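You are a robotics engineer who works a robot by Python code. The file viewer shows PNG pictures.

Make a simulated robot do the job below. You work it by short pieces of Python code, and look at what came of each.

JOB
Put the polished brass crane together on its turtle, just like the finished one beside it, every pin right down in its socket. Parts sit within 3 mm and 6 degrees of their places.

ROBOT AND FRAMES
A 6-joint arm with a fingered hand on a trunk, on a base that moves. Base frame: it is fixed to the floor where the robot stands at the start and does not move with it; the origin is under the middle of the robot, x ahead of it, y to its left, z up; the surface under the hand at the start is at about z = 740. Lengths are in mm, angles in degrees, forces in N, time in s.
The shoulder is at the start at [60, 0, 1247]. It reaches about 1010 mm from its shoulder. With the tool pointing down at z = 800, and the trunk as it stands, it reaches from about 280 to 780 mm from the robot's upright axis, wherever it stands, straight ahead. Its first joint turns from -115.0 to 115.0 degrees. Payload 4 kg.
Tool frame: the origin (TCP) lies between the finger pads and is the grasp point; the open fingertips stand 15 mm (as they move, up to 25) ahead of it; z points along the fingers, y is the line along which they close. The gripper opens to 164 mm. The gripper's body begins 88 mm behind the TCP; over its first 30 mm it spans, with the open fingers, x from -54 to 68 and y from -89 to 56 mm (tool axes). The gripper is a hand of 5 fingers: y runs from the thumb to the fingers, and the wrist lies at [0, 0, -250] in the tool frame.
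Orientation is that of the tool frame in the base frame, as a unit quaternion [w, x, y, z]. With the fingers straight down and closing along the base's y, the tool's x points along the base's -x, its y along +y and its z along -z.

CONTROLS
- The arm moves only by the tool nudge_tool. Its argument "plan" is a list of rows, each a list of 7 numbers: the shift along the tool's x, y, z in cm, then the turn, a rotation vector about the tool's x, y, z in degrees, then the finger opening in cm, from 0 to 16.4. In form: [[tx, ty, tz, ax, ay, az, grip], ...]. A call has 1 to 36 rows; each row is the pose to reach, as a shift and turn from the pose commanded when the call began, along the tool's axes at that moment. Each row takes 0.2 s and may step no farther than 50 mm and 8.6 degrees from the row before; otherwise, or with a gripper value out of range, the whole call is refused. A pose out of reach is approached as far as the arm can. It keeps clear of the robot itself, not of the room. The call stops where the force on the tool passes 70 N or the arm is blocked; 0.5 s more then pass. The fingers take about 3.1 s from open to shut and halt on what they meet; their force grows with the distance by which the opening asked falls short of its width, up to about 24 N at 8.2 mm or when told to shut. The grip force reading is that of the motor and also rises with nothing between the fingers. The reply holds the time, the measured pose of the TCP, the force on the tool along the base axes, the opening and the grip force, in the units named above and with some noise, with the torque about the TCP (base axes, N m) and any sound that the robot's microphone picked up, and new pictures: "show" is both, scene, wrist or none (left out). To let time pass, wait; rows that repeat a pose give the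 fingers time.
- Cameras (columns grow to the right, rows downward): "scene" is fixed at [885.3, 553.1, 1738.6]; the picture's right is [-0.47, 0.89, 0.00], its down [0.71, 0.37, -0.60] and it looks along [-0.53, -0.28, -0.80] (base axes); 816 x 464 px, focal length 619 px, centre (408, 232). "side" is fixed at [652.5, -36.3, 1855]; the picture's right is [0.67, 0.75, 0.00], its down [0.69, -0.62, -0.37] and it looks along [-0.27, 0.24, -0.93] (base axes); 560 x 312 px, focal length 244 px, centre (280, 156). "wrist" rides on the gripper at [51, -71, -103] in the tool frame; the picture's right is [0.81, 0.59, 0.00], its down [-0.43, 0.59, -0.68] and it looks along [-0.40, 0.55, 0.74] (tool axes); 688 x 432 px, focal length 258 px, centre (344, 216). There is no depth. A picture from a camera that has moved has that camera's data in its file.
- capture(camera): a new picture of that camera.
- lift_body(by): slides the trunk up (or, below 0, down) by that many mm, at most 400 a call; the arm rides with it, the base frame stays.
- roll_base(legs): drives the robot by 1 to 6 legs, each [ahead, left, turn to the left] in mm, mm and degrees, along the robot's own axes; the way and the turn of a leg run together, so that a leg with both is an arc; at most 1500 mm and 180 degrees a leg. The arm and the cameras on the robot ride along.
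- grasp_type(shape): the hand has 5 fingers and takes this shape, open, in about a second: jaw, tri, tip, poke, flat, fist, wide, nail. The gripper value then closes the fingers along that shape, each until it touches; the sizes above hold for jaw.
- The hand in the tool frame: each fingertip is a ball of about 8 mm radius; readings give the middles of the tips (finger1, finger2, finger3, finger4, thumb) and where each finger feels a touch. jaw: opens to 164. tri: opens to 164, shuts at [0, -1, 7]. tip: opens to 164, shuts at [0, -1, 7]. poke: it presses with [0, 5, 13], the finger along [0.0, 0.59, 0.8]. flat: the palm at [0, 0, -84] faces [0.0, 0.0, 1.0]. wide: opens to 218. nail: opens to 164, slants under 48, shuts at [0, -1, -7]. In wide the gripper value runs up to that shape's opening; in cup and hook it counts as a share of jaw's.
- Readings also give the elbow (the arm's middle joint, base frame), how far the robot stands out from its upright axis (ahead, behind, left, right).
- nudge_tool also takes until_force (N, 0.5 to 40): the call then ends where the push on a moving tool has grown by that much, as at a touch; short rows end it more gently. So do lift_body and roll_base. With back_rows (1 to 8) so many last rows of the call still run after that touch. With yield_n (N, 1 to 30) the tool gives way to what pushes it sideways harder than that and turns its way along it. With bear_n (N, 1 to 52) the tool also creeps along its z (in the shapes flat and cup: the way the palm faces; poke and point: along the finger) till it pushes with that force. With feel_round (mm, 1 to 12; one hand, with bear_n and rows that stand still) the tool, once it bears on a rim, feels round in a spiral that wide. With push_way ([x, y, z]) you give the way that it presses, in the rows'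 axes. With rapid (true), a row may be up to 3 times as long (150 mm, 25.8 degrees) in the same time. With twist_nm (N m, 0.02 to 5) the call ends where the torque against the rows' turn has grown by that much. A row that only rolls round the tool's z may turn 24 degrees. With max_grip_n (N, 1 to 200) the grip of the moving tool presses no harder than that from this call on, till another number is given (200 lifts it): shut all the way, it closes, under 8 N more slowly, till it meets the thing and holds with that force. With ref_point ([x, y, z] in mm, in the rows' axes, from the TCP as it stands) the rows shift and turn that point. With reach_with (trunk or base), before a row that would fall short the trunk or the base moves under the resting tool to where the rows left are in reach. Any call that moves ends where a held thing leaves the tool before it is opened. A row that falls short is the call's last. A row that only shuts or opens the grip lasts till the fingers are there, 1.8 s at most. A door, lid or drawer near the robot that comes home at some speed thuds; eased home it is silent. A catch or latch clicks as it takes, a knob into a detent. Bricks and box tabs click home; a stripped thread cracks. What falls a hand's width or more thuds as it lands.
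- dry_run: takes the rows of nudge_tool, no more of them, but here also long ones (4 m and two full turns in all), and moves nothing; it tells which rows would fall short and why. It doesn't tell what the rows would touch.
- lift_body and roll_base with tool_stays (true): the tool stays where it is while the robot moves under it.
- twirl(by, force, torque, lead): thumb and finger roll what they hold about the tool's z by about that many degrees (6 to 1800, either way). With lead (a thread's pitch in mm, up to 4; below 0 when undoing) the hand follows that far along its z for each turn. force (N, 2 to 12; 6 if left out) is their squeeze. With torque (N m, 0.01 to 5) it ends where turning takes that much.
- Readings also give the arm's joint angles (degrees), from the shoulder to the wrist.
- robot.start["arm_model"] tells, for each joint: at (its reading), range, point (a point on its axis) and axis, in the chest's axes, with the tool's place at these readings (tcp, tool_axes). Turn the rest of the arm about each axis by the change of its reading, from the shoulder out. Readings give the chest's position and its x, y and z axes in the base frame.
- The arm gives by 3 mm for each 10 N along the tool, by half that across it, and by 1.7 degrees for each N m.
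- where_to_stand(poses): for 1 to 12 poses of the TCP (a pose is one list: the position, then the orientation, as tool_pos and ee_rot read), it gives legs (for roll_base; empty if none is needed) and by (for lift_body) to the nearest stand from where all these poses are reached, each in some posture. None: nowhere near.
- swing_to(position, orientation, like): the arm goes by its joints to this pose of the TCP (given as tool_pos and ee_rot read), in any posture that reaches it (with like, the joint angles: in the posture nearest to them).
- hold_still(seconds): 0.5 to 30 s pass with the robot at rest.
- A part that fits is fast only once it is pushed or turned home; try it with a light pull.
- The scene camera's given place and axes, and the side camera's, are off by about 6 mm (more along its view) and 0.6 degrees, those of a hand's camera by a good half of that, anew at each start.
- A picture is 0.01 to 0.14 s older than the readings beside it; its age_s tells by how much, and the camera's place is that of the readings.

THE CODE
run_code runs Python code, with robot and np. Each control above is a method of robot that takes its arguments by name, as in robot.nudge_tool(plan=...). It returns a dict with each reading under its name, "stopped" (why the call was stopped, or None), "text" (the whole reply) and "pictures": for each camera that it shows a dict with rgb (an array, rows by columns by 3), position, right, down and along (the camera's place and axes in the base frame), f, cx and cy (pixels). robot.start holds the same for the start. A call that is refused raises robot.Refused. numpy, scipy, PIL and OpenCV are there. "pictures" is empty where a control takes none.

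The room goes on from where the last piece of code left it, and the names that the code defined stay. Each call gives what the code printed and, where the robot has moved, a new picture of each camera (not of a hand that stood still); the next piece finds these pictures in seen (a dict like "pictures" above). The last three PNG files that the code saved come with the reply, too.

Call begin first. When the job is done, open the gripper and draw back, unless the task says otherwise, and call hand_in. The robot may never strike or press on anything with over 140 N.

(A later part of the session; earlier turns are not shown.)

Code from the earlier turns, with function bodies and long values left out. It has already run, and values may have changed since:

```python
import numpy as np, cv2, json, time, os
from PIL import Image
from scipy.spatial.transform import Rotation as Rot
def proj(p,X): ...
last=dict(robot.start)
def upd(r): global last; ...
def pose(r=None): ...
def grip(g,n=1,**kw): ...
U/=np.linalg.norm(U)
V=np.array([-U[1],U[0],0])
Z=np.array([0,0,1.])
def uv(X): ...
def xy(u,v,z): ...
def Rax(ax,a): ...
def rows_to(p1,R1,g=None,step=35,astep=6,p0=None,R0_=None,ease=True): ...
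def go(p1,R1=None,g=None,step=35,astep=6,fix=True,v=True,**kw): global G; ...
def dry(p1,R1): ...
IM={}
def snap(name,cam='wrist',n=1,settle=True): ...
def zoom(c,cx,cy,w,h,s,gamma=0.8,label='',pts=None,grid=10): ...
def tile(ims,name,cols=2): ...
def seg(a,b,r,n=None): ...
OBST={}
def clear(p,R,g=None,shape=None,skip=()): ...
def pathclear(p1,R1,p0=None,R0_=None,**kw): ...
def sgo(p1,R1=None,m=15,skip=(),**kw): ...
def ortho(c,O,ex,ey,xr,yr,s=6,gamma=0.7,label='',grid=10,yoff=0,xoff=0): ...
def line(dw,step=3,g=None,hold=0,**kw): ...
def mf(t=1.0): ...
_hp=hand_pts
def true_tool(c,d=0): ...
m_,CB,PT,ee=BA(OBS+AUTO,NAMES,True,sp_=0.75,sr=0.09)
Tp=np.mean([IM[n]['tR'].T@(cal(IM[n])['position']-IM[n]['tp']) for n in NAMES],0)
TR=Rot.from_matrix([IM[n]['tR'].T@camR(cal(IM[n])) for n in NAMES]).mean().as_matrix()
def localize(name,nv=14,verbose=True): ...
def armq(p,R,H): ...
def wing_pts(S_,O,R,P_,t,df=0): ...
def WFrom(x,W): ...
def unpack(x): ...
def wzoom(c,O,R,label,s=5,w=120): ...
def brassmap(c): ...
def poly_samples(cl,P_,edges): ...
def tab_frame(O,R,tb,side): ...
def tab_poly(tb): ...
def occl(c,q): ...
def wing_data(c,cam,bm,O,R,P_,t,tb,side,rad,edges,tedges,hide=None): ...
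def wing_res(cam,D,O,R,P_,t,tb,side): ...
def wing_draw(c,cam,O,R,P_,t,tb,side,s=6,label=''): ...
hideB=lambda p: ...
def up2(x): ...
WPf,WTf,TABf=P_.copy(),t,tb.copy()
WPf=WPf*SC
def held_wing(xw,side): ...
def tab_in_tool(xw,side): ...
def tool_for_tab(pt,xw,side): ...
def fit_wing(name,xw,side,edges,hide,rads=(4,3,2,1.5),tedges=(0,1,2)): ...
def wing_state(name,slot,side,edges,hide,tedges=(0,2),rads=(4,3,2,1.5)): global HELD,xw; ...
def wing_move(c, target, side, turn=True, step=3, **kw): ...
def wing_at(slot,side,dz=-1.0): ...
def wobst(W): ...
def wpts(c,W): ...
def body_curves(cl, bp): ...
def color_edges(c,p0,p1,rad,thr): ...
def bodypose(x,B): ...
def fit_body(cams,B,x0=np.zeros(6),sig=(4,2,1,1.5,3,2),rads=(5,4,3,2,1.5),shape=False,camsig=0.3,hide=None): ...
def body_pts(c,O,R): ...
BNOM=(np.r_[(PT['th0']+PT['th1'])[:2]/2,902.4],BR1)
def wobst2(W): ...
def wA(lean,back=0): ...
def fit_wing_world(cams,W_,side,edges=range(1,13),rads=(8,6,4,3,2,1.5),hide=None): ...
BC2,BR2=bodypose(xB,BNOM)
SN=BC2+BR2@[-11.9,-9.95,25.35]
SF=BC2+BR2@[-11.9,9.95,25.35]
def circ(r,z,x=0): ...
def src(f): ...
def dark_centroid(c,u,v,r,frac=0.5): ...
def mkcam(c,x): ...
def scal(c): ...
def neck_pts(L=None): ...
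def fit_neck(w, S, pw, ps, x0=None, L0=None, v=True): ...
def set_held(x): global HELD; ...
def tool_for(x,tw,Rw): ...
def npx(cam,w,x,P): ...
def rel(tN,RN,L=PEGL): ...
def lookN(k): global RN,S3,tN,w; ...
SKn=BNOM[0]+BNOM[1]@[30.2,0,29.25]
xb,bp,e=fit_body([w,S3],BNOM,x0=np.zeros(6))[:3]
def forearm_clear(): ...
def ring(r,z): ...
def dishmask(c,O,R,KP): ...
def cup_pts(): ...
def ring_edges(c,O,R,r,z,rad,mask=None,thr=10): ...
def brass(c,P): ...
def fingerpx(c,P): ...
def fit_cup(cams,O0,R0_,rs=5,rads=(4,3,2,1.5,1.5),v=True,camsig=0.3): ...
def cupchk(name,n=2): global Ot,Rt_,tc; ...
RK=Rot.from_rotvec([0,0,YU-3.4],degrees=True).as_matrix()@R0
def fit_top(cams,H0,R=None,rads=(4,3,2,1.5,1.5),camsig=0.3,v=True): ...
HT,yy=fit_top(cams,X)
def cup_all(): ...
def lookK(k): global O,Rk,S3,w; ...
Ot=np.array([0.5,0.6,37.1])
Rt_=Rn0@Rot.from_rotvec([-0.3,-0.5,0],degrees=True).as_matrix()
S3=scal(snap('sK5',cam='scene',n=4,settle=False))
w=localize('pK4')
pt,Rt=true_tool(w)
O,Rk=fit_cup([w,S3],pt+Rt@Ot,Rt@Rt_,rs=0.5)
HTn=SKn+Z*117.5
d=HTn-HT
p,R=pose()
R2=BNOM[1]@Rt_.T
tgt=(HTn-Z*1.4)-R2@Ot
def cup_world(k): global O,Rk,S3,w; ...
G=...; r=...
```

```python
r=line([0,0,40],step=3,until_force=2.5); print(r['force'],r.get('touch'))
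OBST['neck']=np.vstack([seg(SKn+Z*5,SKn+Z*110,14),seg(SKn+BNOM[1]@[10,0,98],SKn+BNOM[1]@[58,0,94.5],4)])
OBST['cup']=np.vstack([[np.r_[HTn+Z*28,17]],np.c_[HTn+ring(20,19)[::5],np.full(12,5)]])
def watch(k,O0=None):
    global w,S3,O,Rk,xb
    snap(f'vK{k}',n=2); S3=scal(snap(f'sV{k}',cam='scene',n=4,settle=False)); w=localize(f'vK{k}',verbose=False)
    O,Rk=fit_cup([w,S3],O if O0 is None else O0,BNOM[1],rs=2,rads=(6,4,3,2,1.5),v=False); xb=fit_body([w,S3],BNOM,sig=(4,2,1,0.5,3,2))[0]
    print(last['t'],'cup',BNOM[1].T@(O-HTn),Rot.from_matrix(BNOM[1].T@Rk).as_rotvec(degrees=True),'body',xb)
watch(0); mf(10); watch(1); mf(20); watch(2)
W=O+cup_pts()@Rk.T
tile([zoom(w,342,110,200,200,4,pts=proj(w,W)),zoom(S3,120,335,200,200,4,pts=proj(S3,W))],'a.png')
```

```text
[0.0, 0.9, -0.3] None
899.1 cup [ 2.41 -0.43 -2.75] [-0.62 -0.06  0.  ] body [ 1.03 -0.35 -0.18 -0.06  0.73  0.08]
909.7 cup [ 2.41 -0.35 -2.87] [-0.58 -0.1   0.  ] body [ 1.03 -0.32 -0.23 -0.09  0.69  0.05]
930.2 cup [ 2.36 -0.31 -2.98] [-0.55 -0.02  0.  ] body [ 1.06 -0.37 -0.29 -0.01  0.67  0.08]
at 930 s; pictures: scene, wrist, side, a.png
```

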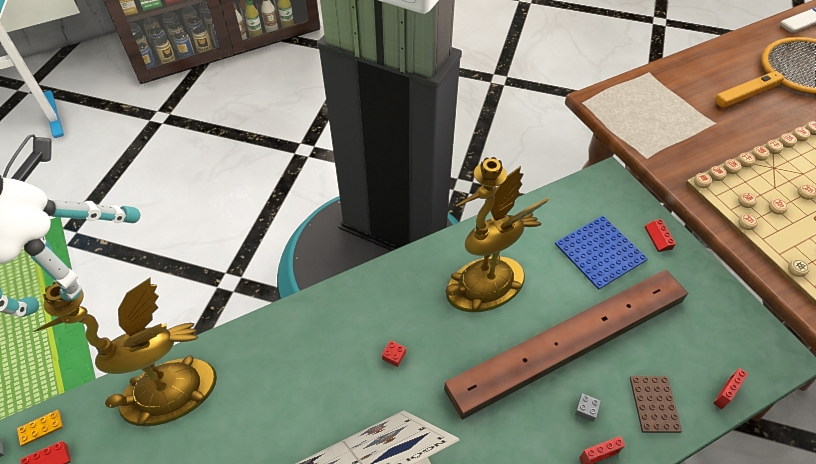

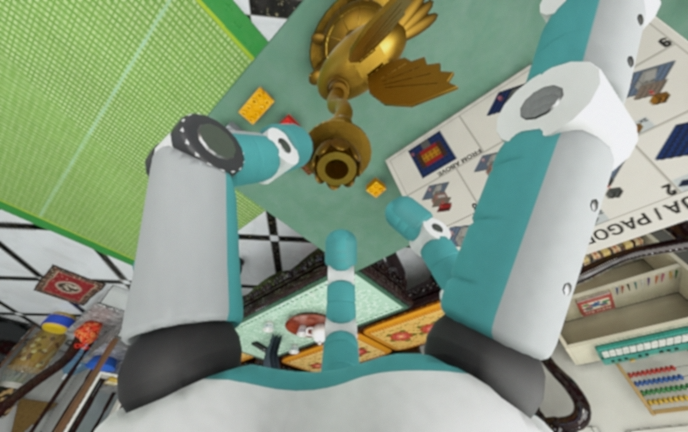

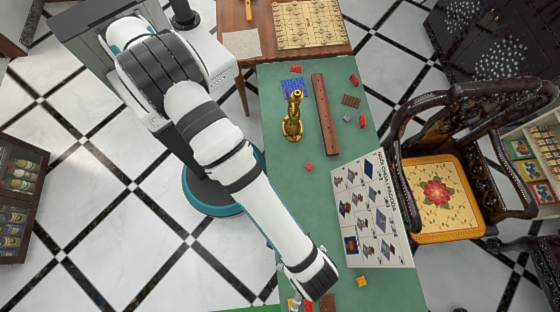

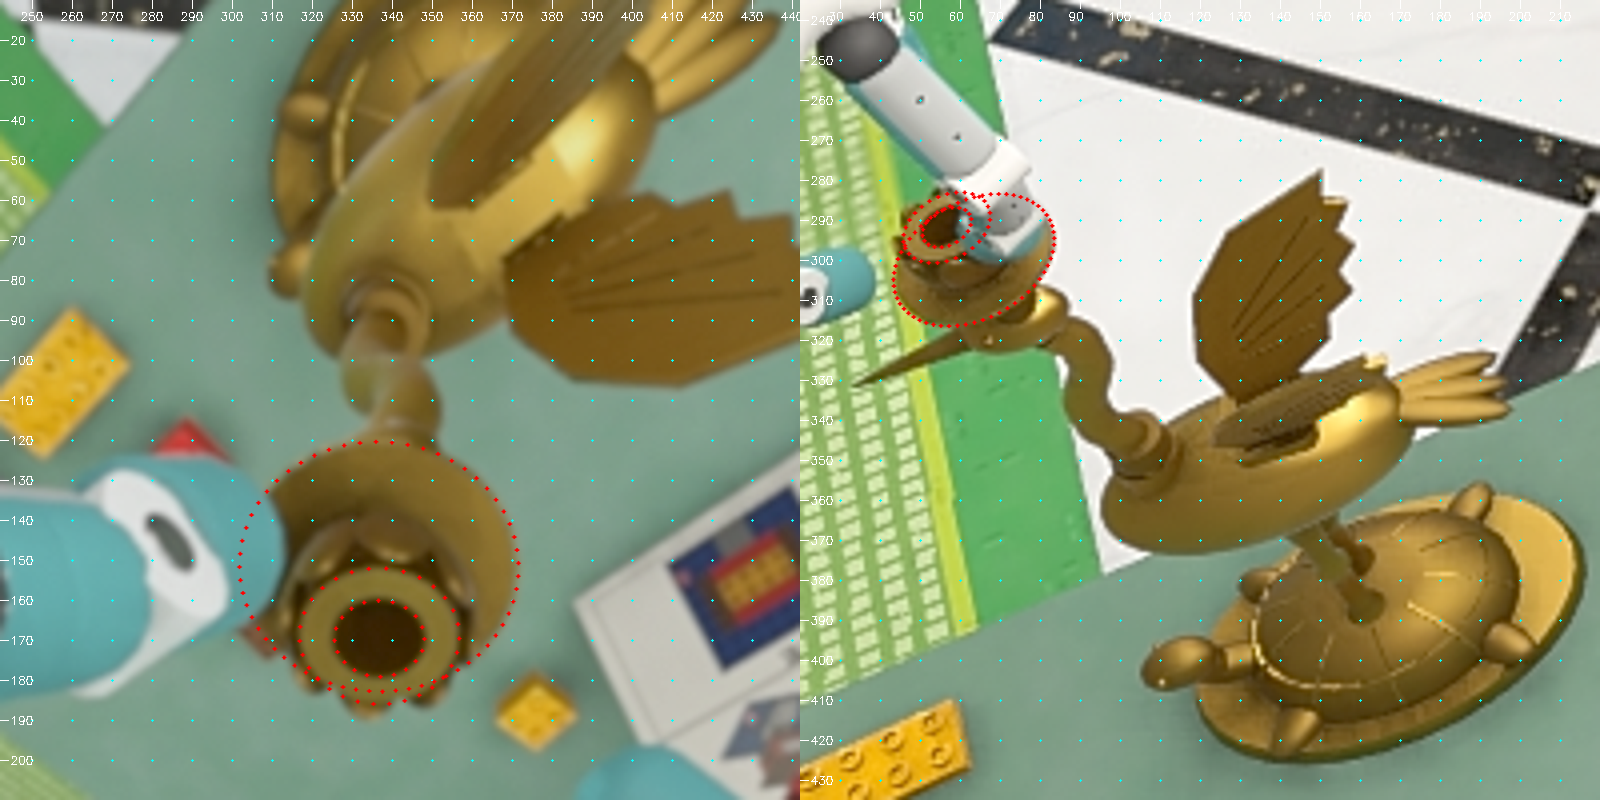

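```python
for n in ('D0','D1','D2','D3','B0','B1','B2','B3','B4','L0','L1','L2','L3','q5','q6'):
    c=IM[n]; print(n,uv(c['tp']),'cam',uv(c['position']),'along',uv(c['along']),c['read']['finger_gap'],c['read']['shape'])
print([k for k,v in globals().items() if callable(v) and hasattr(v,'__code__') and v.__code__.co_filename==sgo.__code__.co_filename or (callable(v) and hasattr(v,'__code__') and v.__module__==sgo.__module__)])
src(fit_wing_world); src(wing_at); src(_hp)
```

```text
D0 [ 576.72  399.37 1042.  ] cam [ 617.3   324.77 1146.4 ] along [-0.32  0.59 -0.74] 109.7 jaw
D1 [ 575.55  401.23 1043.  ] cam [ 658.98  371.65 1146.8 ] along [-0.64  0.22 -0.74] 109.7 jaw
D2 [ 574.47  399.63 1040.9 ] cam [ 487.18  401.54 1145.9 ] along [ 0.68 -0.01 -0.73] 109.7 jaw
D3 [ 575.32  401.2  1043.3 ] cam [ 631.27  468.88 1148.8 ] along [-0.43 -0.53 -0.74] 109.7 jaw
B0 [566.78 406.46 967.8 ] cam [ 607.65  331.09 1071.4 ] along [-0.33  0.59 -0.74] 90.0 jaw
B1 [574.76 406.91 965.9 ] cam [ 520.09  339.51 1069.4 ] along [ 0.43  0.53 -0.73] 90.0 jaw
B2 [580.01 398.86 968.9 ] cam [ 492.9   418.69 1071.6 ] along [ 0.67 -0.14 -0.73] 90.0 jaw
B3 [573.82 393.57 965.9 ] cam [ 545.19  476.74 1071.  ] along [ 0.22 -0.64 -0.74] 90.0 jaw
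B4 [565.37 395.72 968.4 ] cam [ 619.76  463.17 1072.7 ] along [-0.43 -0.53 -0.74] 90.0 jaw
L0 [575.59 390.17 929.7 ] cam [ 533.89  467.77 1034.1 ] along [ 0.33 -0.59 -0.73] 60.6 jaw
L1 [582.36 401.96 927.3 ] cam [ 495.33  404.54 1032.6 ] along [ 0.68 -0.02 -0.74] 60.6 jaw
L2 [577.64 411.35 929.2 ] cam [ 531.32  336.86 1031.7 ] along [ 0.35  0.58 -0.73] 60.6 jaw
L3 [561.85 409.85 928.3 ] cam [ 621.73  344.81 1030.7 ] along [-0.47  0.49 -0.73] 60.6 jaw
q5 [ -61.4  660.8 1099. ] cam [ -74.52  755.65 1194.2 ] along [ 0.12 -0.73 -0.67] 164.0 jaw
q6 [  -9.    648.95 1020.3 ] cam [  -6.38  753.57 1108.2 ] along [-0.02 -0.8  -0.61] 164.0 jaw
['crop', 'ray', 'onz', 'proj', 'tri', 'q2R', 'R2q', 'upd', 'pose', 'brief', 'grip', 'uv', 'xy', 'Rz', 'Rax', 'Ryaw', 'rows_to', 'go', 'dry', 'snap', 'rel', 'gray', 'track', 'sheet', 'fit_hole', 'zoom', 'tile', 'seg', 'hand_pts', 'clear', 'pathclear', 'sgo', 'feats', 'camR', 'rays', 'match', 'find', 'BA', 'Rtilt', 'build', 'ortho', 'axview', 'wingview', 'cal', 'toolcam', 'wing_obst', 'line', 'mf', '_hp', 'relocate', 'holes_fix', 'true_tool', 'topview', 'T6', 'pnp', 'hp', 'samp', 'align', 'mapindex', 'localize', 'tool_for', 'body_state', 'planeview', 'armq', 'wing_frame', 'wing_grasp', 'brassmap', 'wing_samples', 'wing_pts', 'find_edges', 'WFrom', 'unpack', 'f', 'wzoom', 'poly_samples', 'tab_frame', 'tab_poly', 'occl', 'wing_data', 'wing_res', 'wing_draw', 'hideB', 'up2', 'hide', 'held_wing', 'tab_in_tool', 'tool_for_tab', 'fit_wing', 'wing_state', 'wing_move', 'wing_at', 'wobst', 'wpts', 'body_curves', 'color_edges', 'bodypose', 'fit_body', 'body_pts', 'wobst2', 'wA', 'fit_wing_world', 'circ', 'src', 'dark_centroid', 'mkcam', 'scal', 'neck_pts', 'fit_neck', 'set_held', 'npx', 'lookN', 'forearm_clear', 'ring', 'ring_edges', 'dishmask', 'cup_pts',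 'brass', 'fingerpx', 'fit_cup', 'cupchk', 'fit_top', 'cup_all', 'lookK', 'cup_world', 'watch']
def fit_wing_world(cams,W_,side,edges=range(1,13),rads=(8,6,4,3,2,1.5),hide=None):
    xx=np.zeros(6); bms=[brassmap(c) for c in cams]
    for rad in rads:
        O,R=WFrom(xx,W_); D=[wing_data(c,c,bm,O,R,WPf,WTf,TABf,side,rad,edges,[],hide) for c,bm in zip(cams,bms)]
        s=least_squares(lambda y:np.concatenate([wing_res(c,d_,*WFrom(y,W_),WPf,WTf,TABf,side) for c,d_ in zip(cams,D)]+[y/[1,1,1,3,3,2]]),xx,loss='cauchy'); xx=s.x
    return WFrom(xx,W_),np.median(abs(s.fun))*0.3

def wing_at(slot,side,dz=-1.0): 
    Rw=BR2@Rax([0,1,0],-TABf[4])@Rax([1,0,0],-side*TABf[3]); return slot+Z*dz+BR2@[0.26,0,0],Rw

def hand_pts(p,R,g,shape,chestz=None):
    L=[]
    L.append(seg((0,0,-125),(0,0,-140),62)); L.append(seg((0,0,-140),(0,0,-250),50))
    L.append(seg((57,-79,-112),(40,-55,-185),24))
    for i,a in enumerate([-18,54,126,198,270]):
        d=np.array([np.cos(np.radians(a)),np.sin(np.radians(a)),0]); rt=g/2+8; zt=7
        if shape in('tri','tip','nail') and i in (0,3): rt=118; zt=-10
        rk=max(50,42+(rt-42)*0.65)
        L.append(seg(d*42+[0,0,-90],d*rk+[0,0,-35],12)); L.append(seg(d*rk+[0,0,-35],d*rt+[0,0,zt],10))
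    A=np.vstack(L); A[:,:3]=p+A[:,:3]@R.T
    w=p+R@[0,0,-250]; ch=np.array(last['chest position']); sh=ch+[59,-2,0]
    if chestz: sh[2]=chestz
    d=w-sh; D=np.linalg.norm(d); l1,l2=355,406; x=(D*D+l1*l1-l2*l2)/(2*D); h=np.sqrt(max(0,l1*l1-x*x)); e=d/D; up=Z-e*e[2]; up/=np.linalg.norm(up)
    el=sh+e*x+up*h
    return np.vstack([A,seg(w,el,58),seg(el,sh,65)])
at 930 s; pictures: none, as the robot has not moved
```

```python
Rr_=np.c_[U,V,Z]
Or,Rkr=fit_cup([CB['q5'],S3],xy(10,467.8,1047),Rr_,rs=0.05,rads=(4,3,2,1.5),camsig=0.5)
print('ref cup',uv(Or))
W=Or+cup_pts()@Rkr.T
ims=[]
for c,s_ in ((CB['q5'],6),(S3,12),(CB['q6'],6)):
    pp=proj(c,W); m=pp.mean(0); ims.append(zoom(c,m[0],m[1],600//s_,600//s_,s_,pts=pp))
tile(ims,'a.png',3)
def view_pose(T,phi,el,D,row=120):
    d=-(np.cos(np.radians(el))*(np.cos(np.radians(phi))*U+np.sin(np.radians(phi))*V)+np.sin(np.radians(el))*Z)
    C=T-d*D; rt=np.cross(Z,d); rt/=np.linalg.norm(rt); dn=np.cross(d,rt)
    a=np.arctan((216-row)/257.6); al=d*np.cos(a)+dn*np.sin(a); dn=np.cross(al,rt)
    R=np.c_[rt,dn,al]@TR.T; return C-R@Tp,R
TC_=BNOM[0]+Z*30+BNOM[1][:,0]*10
for phi in (-150,-120,-93,-60,-30,0,45,87,120,177):
    p1,R1=view_pose(TC_,phi,35,330); c=clear(p1,R1,g=110,shape='jaw')
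    r=robot.dry_run(plan=[[float(x) for x in rows_to(p1,R1,G,1e4,1e3)[-1]]])
    print(phi,uv(p1),min(c,key=c.get),min(c.values()),r['text'].split('\n')[0][:150])
```

```text
cup y [ 0.98  1.09 -0.61 -0.03 -0.02  0.03  0.24 -0.43] n [35, 44, 60] med 0.2005371097240613 sd [0.18 0.49 0.2  0.05 0.05]
ref cup [  10.19  469.24 1046.39]
-150 [ 462.28  329.47 1081.11] cup 74 would fall short: row 1 (row 1: the arm can't take that pose from this posture; short by 42.0 mm and 10.0 degrees; another posture of the arm reaches 
-120 [ 513.51  279.87 1081.11] cup 68 would fall short: row 1 (row 1: joint 6 at its end (1 is at the shoulder); short by 4.0 mm and 1.0 degrees; another posture of the arm reaches the las
-93 [ 575.47  262.61 1081.11] cup 60 every row is in reach
-60 [ 651.24  282.11 1081.11] cup 51 every row is in reach
-30 [ 700.84  333.34 1081.11] cup 44 would fall short: row 1 (row 1: joint 5 at its end (1 is at the shoulder); short by 32.0 mm and 26.0 degrees; no clear posture reaches the last pose f
0 [ 718.17  402.51 1081.11] cup 42 would fall short: row 1 (row 1: joint 5 at its end (1 is at the shoulder); short by 63.0 mm and 66.0 degrees; no clear posture reaches the last pose f
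45 [ 676.25  499.25 1081.11] cup 50 would fall short: row 1 (row 1: joint 5 at its end (1 is at the shoulder); short by 89.0 mm and 116.0 degrees; no clear posture reaches the last pose 
87 [ 585.41  537.93 1081.11] cup 61 would fall short: row 1 (row 1: joint 5 at its end (1 is at the shoulder); short by 50.0 mm and 49.0 degrees; no clear posture reaches the last pose f
120 [ 509.63  518.43 1081.11] cup 70 every row is in reach
177 [ 442.78  405.24 1081.11] cup 76 every row is in reach
at 930 s; pictures: scene, wrist, side, a.png
```

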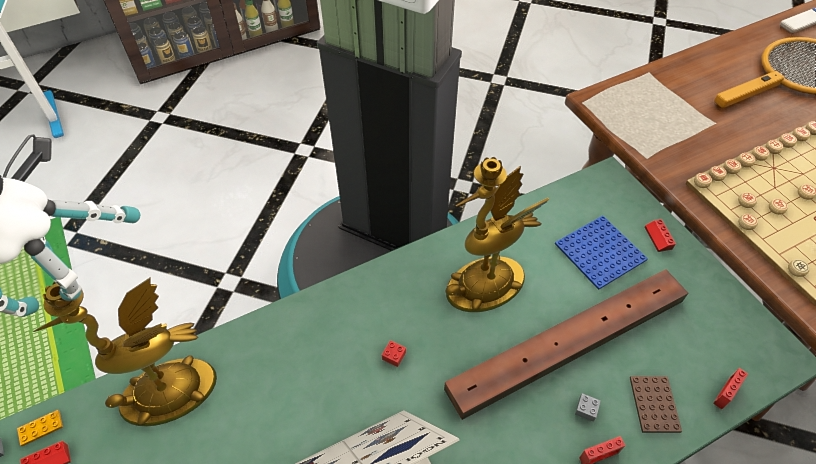

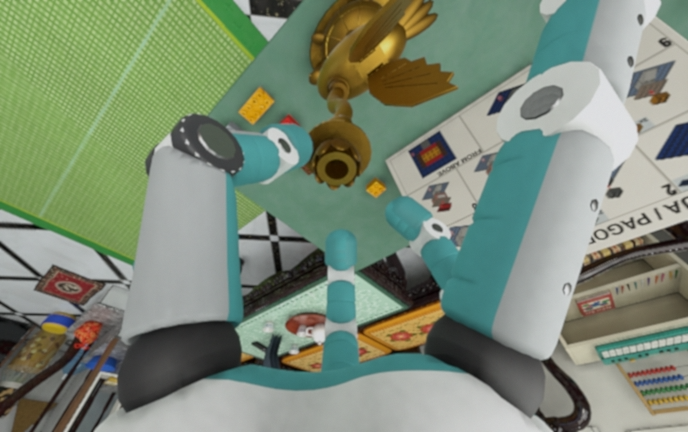

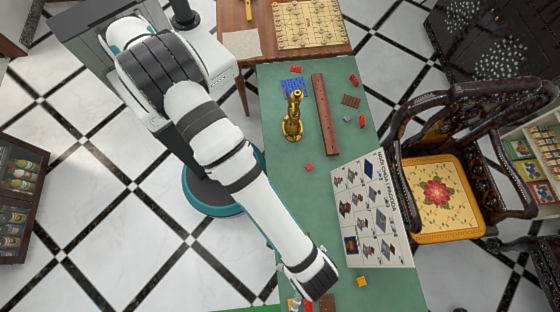

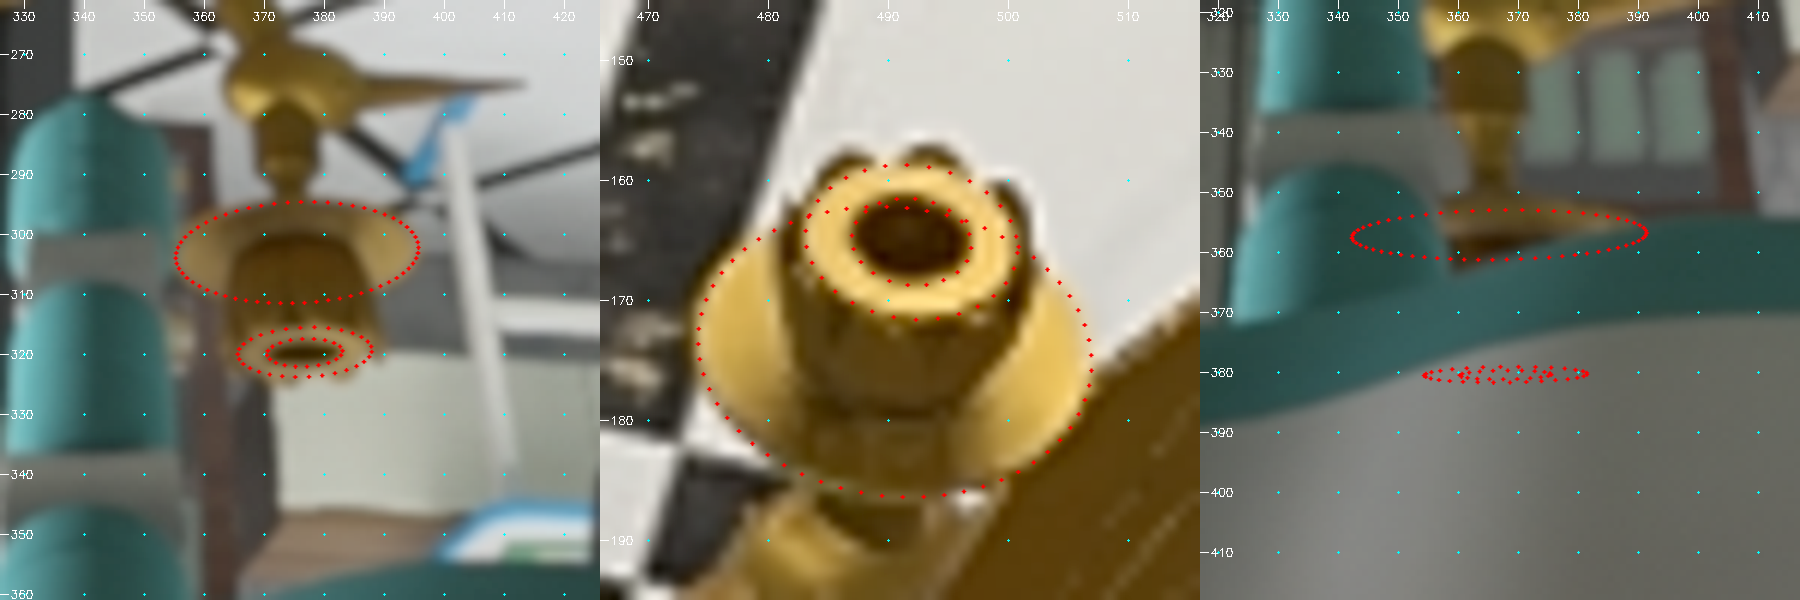

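```python
p,R=pose()
sgo(xy(585,398,1160),R,m=10,step=10)
sgo(xy(520,330,1185),R,m=30,step=20)
print(clear(*pose(),g=164,shape='jaw'))
upd(robot.grasp_type(shape='jaw')); G=130; grip(G,1,max_grip_n=200)
VW={}
p1,R1=view_pose(TC_,-93,35,345); print(pathclear(p1,R1),dry(p1,R1))
sgo(p1,R1,m=35,step=20,astep=4); snap('E0',n=3); VW['E0']=localize('E0')
Image.fromarray(zoom('E0',344,130,260,260,5,grid=0)[::-1,::-1]).save('a.png')
```

```text
at uv [ 582.38  399.3  1160.5 ] err [-1.4   2.56  0.5 ] ang 0.11 F [0.0, 0.6, 0.0] gap 57.5 J [1.1, 47.5, 0.0, 76.5, 0.9, 55.8, -53.3]
at uv [ 521.24  329.46 1187.2 ] err [ 0.71 -1.15  2.2 ] ang 0.16 F [0.7, -1.0, -0.7] gap 57.5 J [3.3, 32.7, 0.0, 98.3, 1.0, 48.9, -55.7]
{'ref': 416, 'card': 386, 'rack': 556, 'leg0': 276, 'turtle': 384, 'leg1': 276, 'body': 236, 'wN': 179, 'wF': 180, 'neck': 117, 'cup': 79, 'table': 429}
{'ref': 429, 'card': 398, 'rack': 567, 'leg0': 228, 'turtle': 314, 'leg1': 238, 'body': 194, 'wN': 122, 'wF': 171, 'neck': 93, 'cup': 62, 'table': 302} every row is in reach
fingertips at the last pose, as now bent (base frame): [[551.0, -134.0, 1052.0], [572.0, -64.0, 1095.0], [653.0, -73.0, 1122.0], [681.0, -150.0, 1095.0], [618.0, -187.0, 1052.0]]
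at uv [ 573.76  249.29 1087.  ] err [-1.48 -0.25 -2.71] ang 0.66 F [0.2, -0.2, 0.5] gap 127.6 J [26.0, 44.2, 0.0, 103.7, 55.9, 39.1, -160.8]
loc E0 n 46 inl 28 x [ 0.17  0.08  0.42 -0.02  0.03  0.05] sd [0.35 0.53 0.44]
at 941 s; pictures: scene, wrist, side, a.png
```

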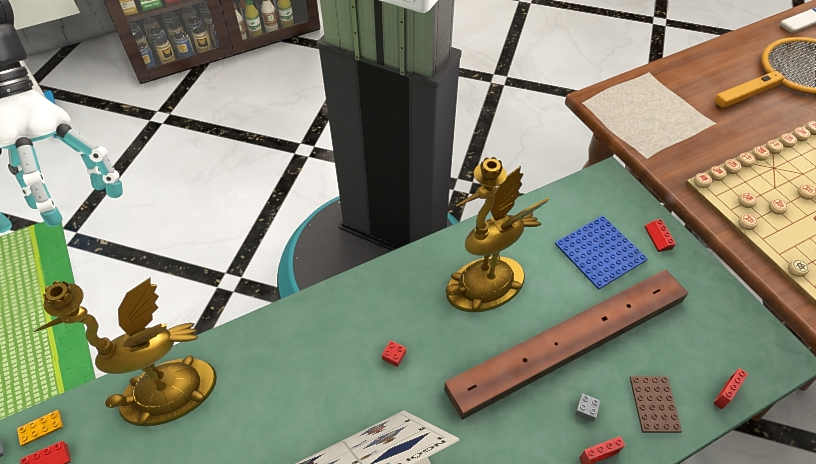

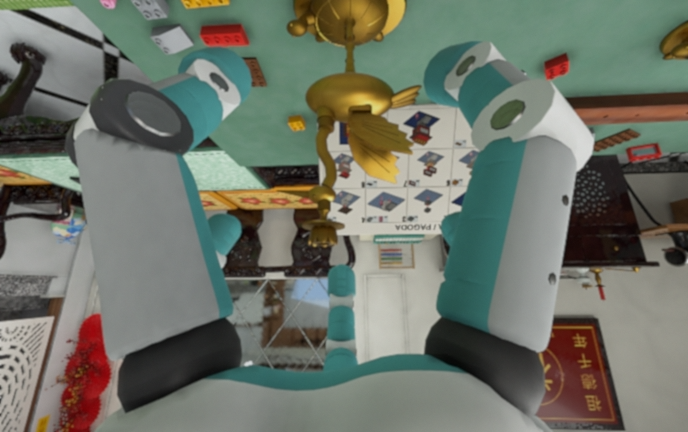

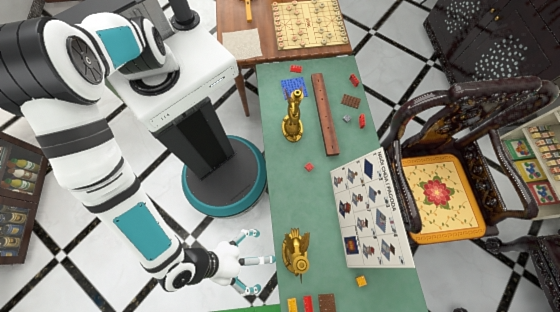

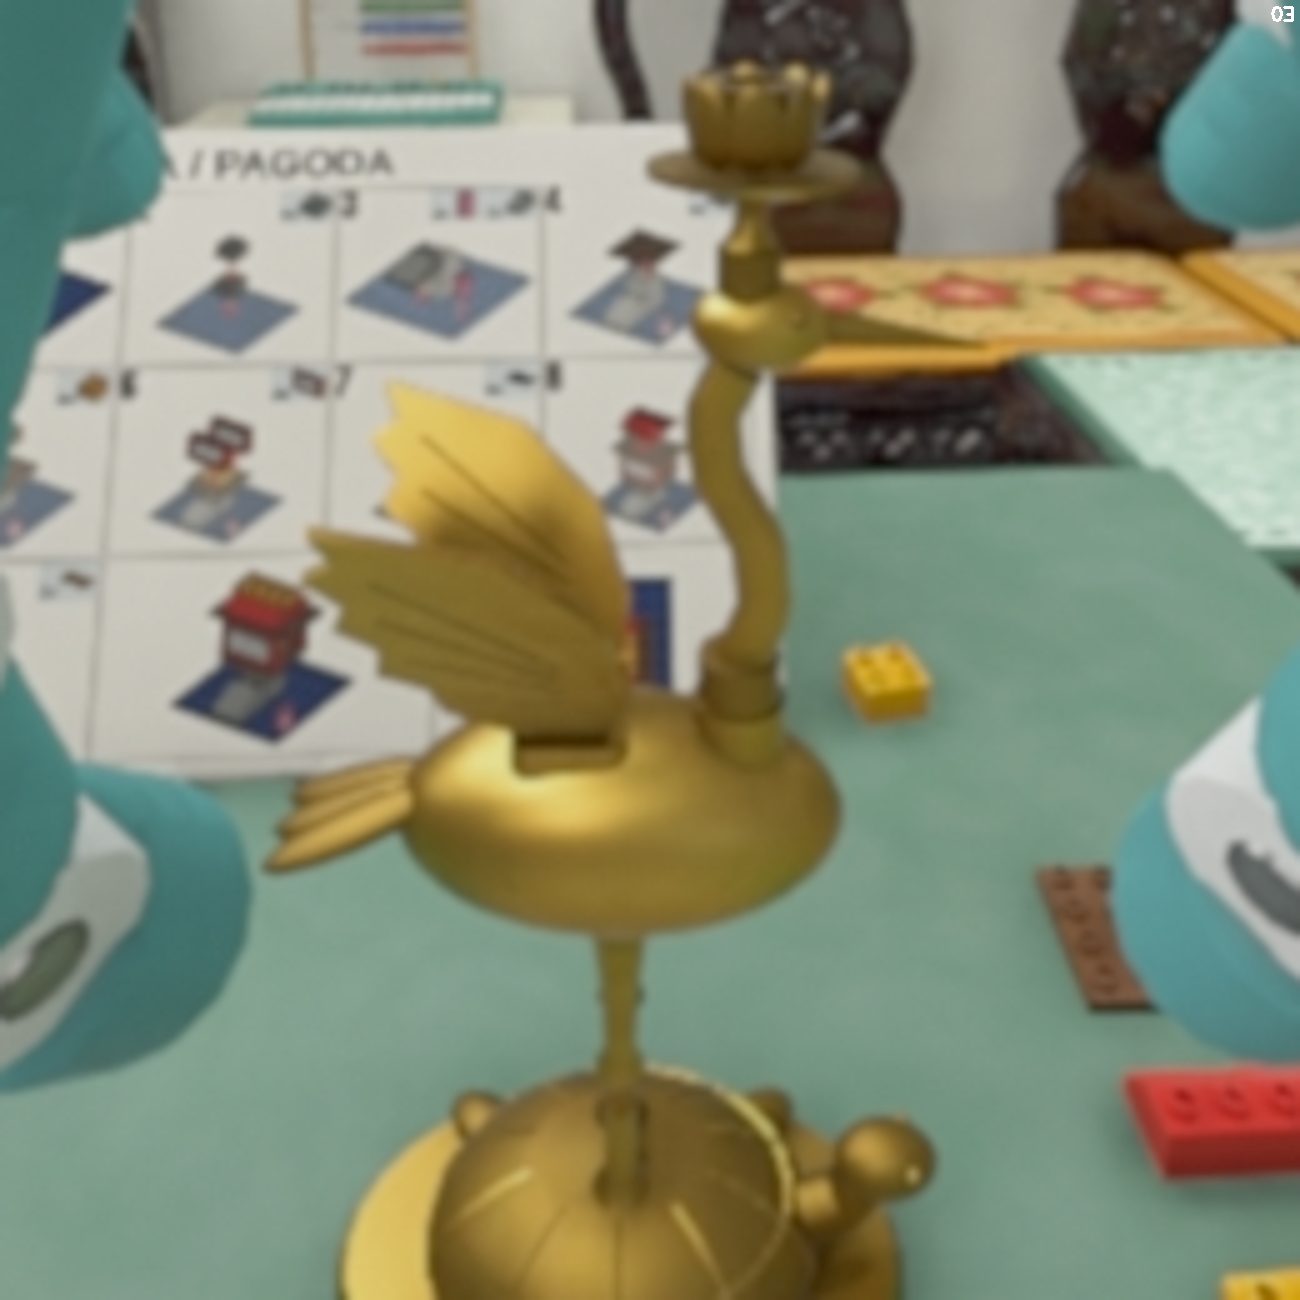

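```python
Om=np.r_[BNOM[0][:2],0]; Oref=xy(-20.6,468.3,0)
ims=[ortho(VW['E0'],Om,BNOM[1][:,0],Z,(-100,100),(760,1100),3,label='mine E0',grid=20),ortho(CB['q5'],Oref,U,Z,(-100,100),(760,1100),3,label='ref q5',grid=20),ortho(CB['q6'],Oref,U,Z,(-100,100),(760,1100),3,label='ref q6',grid=20)]
tile(ims,'a.png',3)
S4=scal(snap('sE0',cam='scene',n=6,settle=False))
tile([zoom(S4,125,350,200,170,4,grid=0),zoom(S4,495,235,200,170,4,grid=0)],'b.png')
```

```text
at 941 s; pictures: a.png, b.png
```

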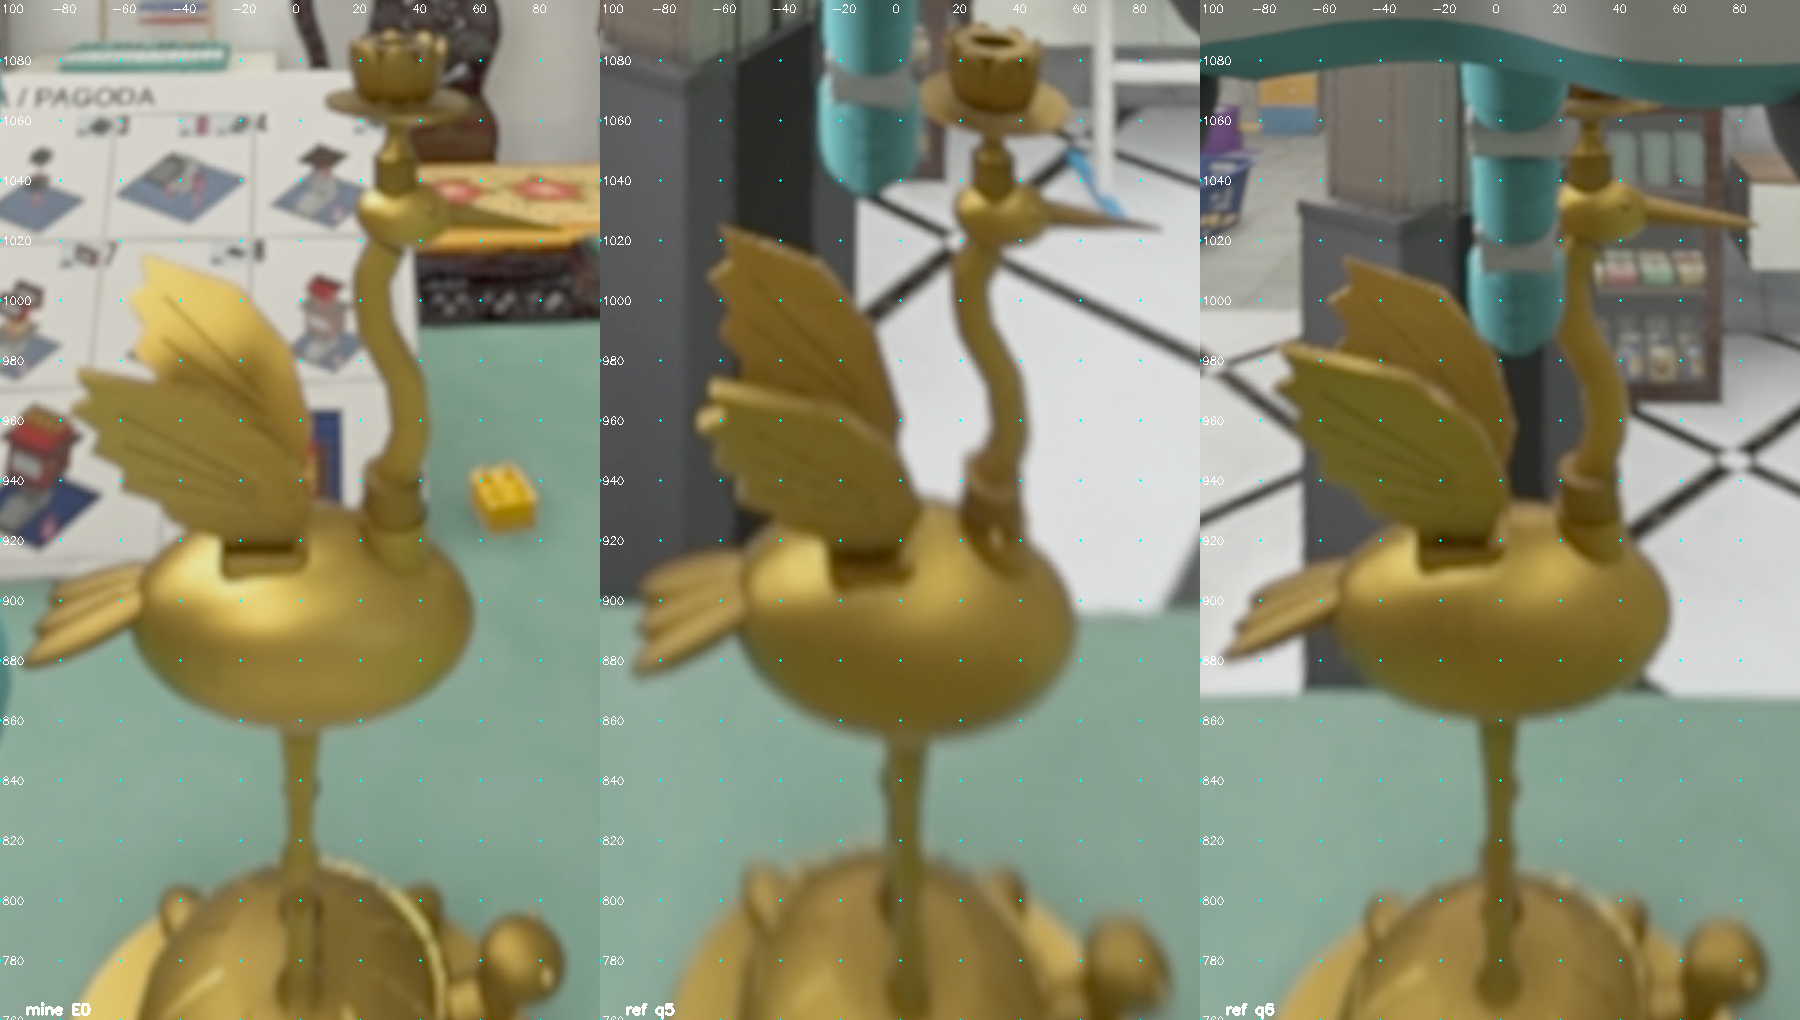

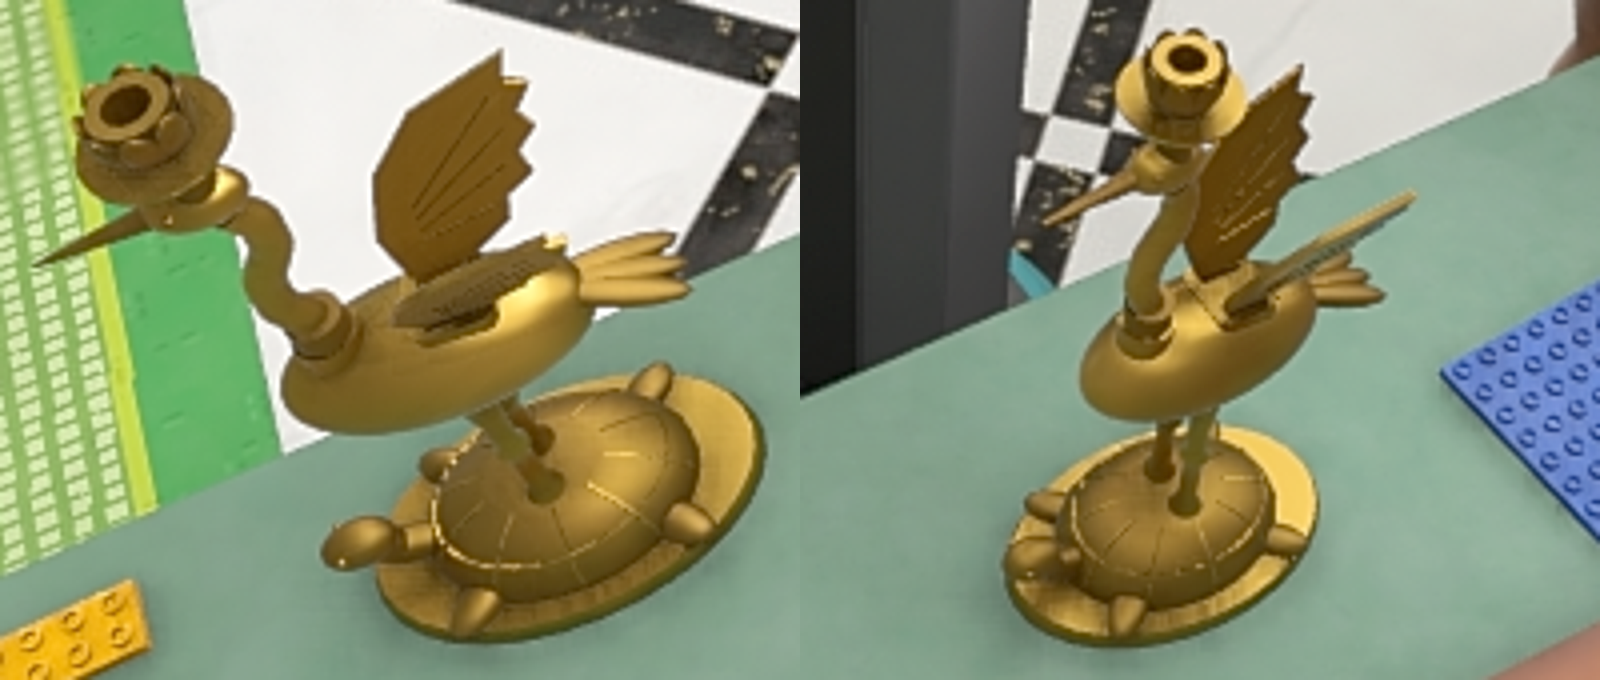

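```python
def route(ws):
    p0,R0_=pose()
    for q,Rq in ws:
        c=pathclear(q,Rq,p0,R0_); print(uv(q),min(c,key=c.get),min(c.values())); p0,R0_=q,Rq
        assert min(c.values())>35
    for q,Rq in ws:
        t=robot.dry_run(plan=[[float(x) for x in r] for r in rows_to(q,Rq,G,60,15)])['text']
        if 'every row' not in t: print(t); return False
        r=sgo(q,Rq,m=35,step=22,astep=5)
        if r['stopped']: return False
    return True
pm=(xy(470,300,1170),RK)
if route([pm,view_pose(TC_,177,38,345)]):
    snap('E1',n=3); VW['E1']=localize('E1')
    if route([view_pose(TC_,125,38,345)]):
        snap('E2',n=3); VW['E2']=localize('E2')
tile([zoom(n,344,135,200,270,4,grid=0)[::-1,::-1] for n in ('E1','E2') if n in VW],'a.png')
```

```text
[ 470.  300. 1170.] cup 68
[ 438.93  405.45 1097.35] cup 77
at uv [ 469.93  298.67 1172.1 ] err [-0.82 -1.06  2.1 ] ang 0.33 F [0.2, -0.7, 0.4] gap 127.6 J [2.9, 26.6, 0.0, 110.9, 0.3, 42.3, -55.0]
at uv [ 438.14  406.83 1096.4 ] err [ 0.14  1.59 -0.95] ang 0.18 F [0.0, -0.2, -0.7] gap 127.6 J [-19.9, 36.6, 0.0, 116.4, -69.8, 26.6, 85.5]
loc E1 n 60 inl 24 x [-0.23 -0.14  0.11 -0.05 -0.02  0.06] sd [0.45 0.39 0.49]
[ 497.4   514.97 1097.35] cup 67
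at uv [ 496.81  514.81 1097.6 ] err [-0.57  0.21  0.25] ang 0.48 F [0.6, -0.2, -0.3] gap 127.6 J [-22.1, 64.8, 0.0, 59.7, -29.4, 70.5, 89.5]
loc E2 n 67 inl 35 x [-0.13 -1.17  0.11 -0.01  0.01 -0.01] sd [0.55 0.48 0.58]
at 951 s; pictures: scene, wrist, side, a.png
```

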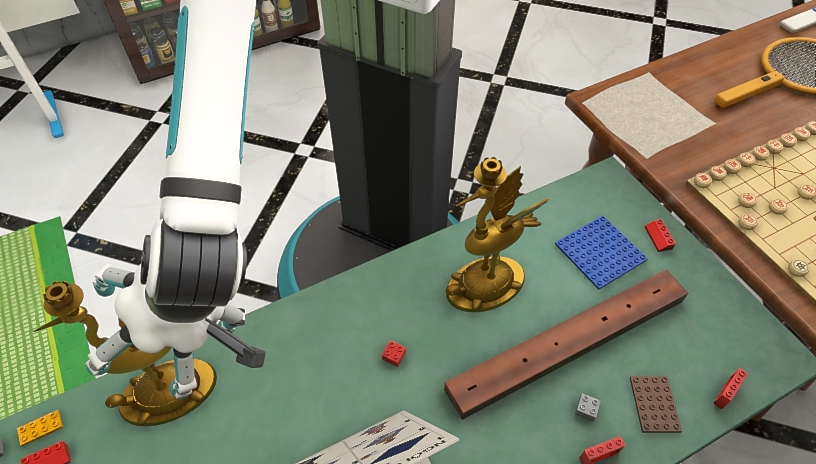

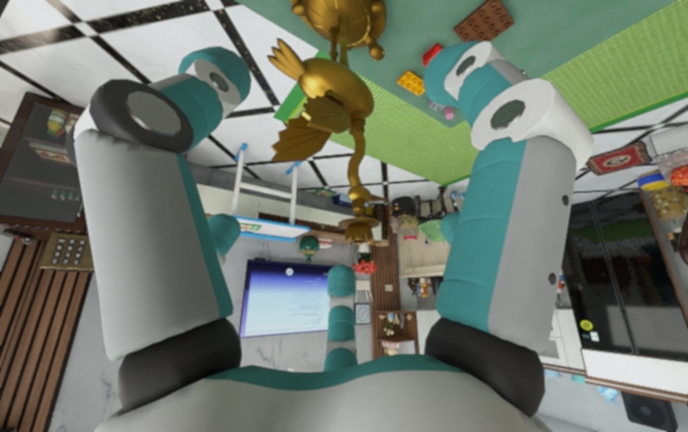

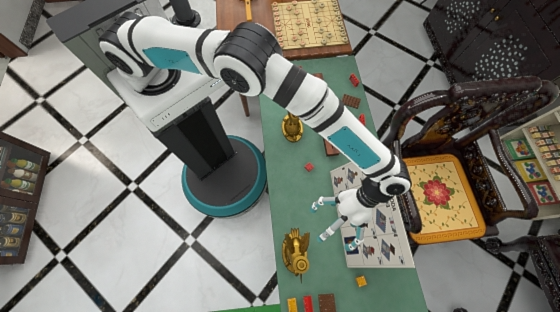

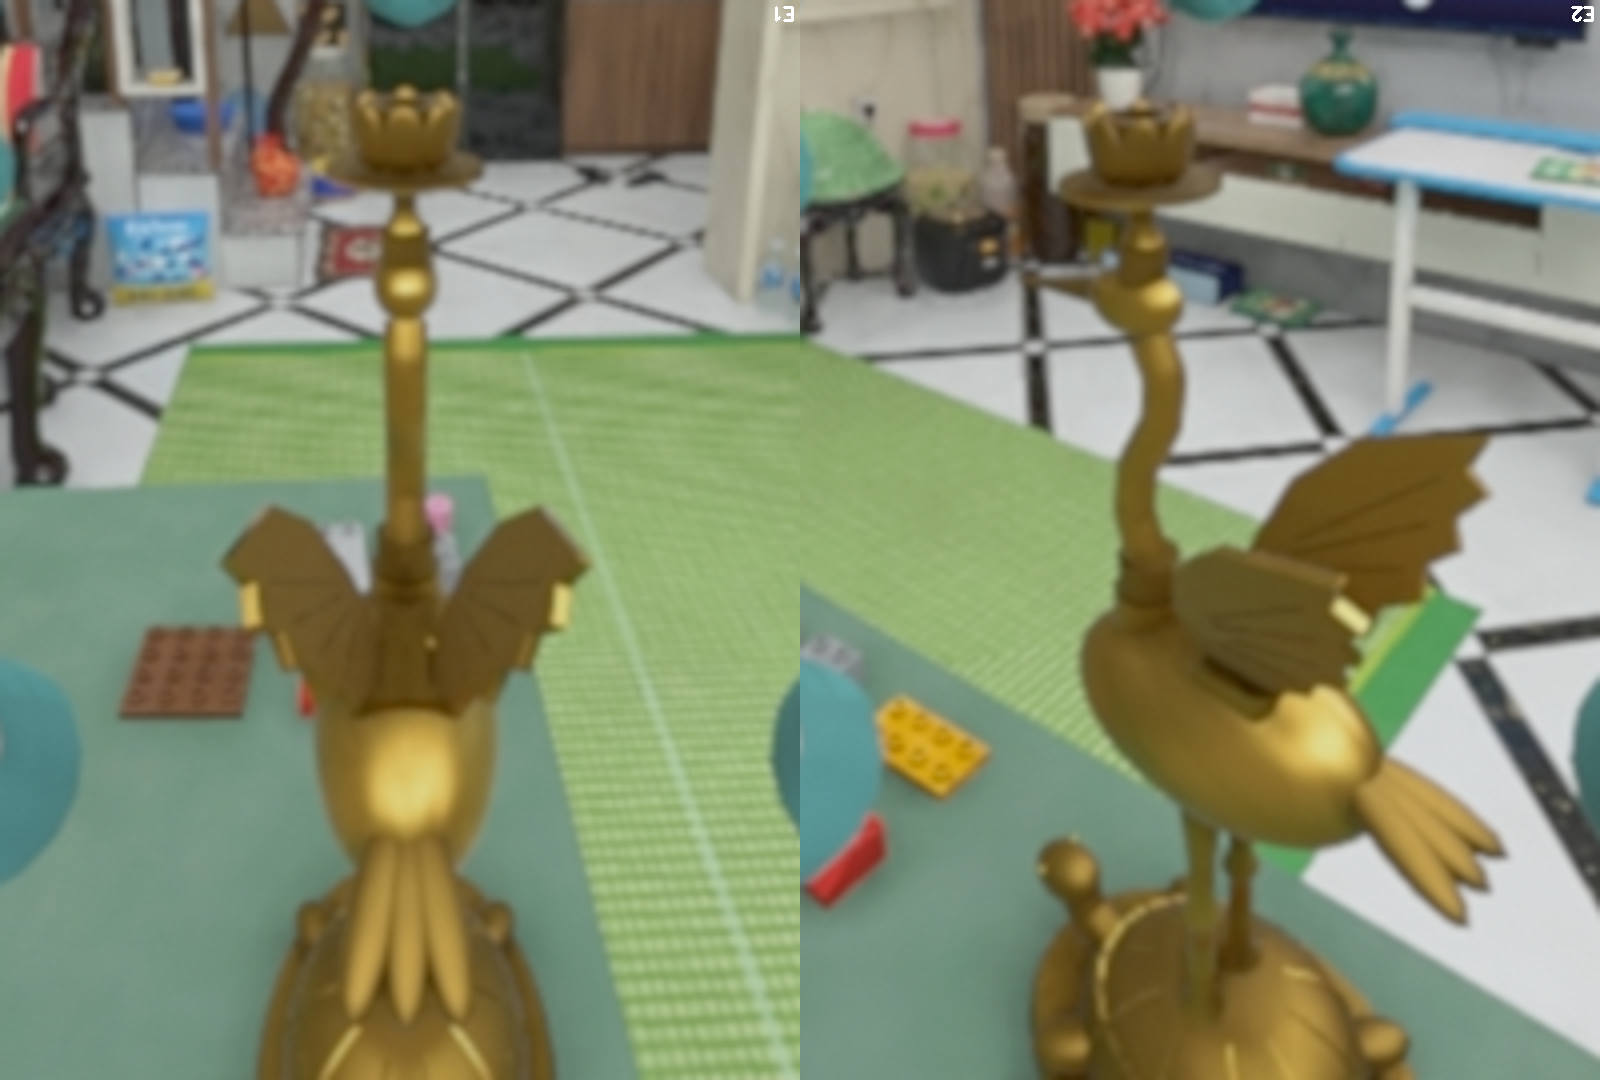

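```python
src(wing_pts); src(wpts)
slN=BR2.T@(SN-BC2); slF=BR2.T@(SF-BC2); print(slN,slF,TABf)
def wing_nom(B,sl,side):
    Rw=B[1]@Rax([0,1,0],-TABf[4])@Rax([1,0,0],-side*TABf[3]); return B[0]+B[1]@(sl+[0.26,0,-1.0]),Rw
mine=[VW['E0'],VW['E1'],VW['E2'],S4]
xm=fit_body(mine,BNOM,sig=(4,2,1,0.7,3,2))[0]; print('my body',xm)
Bref=(xy(-20.6,468.3,902.4),Rr_)
refc=[CB['q5'],CB['q6'],S4]
xr=fit_body(refc,Bref,sig=(2,2,1,0.05,0.05,2))[0]; print('ref body',xr)
Bref2=bodypose(xr,Bref)
Om_,Rm_=fit_cup(mine,O,BNOM[1],rs=2,rads=(3,2,1.5)); print('my cup',BNOM[1].T@(Om_-BNOM[0]),Rot.from_matrix(BNOM[1].T@Rm_).as_rotvec(degrees=True))
print('ref cup',Bref2[1].T@(Or-Bref2[0]))
```

```text
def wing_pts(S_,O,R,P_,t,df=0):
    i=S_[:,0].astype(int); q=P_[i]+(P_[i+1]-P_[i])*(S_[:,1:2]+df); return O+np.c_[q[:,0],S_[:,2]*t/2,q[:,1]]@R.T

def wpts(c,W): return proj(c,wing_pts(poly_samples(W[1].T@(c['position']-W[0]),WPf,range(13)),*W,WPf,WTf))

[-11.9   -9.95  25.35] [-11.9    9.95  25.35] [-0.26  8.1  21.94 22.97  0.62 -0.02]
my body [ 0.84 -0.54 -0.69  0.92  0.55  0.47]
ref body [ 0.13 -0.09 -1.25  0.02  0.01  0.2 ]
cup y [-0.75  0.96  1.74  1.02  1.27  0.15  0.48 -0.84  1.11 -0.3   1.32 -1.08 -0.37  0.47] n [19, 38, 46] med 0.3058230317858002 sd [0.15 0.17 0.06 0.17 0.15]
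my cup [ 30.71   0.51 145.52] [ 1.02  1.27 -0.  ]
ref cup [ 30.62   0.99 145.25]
at 951 s; pictures: none, as the robot has not moved
```

```python
ims=[]
res={}
for nm,B,cams in (('mine',BNOM,mine),('ref',(Bref2[0]*[1,1,0]+Z*902.4,Bref2[1]),refc)):
    for sn,sl in (('N',slN),('F',slF)):
        best=None
        for side in (1,-1):
            W0=wing_nom(B,sl,side); tipy=(B[1].T@(W0[1]@[0,0,60]))[1]
            if tipy*sl[1]>0: break
        cs=cams
        if nm=='mine': cs=[VW['E0'],VW['E1'],VW['E2']]+([S4] if sn=='N' else [])
        Wf,e=fit_wing_world(cs,W0,side,edges=range(3,11),rads=(4,3,2,1.5))
        vt=Wf[0]+np.c_[WPf[:,0],np.zeros(len(WPf)),WPf[:,1]]@Wf[1].T; k=WPf[:,1].argmax()
        print(nm,sn,side,'root',B[1].T@(Wf[0]-B[0]),'rot vs nom',Rot.from_matrix(B[1].T@Wf[1]@W0[1].T@B[1]).as_rotvec(degrees=True),'tip',B[1].T@(vt[k]-B[0]),'cen',B[1].T@(vt.mean(0)-B[0]),e)
        res[nm,sn]=Wf
    for c in cams:
        pp=np.vstack([wpts(c,res[nm,s_])[::3] for s_ in 'NF']); m=pp.mean(0); ims.append(zoom(c,m[0],m[1],112,112,4,pts=pp,grid=0))
tile(ims,'a.png',4)
```

```text
mine N -1 root [ -8.97 -10.49  24.52] rot vs nom [ 1.35 -0.04 -1.3 ] tip [-61.29 -42.2   96.76] cen [-37.67 -26.07  60.13] 0.2061723874500063
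mine F 1 root [-9.89  7.86 25.59] rot vs nom [ 0.02 -1.41 -1.24] tip [-62.52  40.14  97.34] cen [-38.74  23.85  60.88] 0.1890394846408791
ref N -1 root [-11.55 -10.01  22.14] rot vs nom [-2.17  2.31  0.07] tip [-60.05 -38.42  98.31] cen [-38.36 -24.03  59.8 ] 0.18658357685614083
ref F 1 root [-11.1   10.63  23.76] rot vs nom [-2.85  4.39  4.57] tip [-59.43  41.52  99.07] cen [-37.82  25.64  61.11] 0.26694122133989245
at 951 s; pictures: a.png
```

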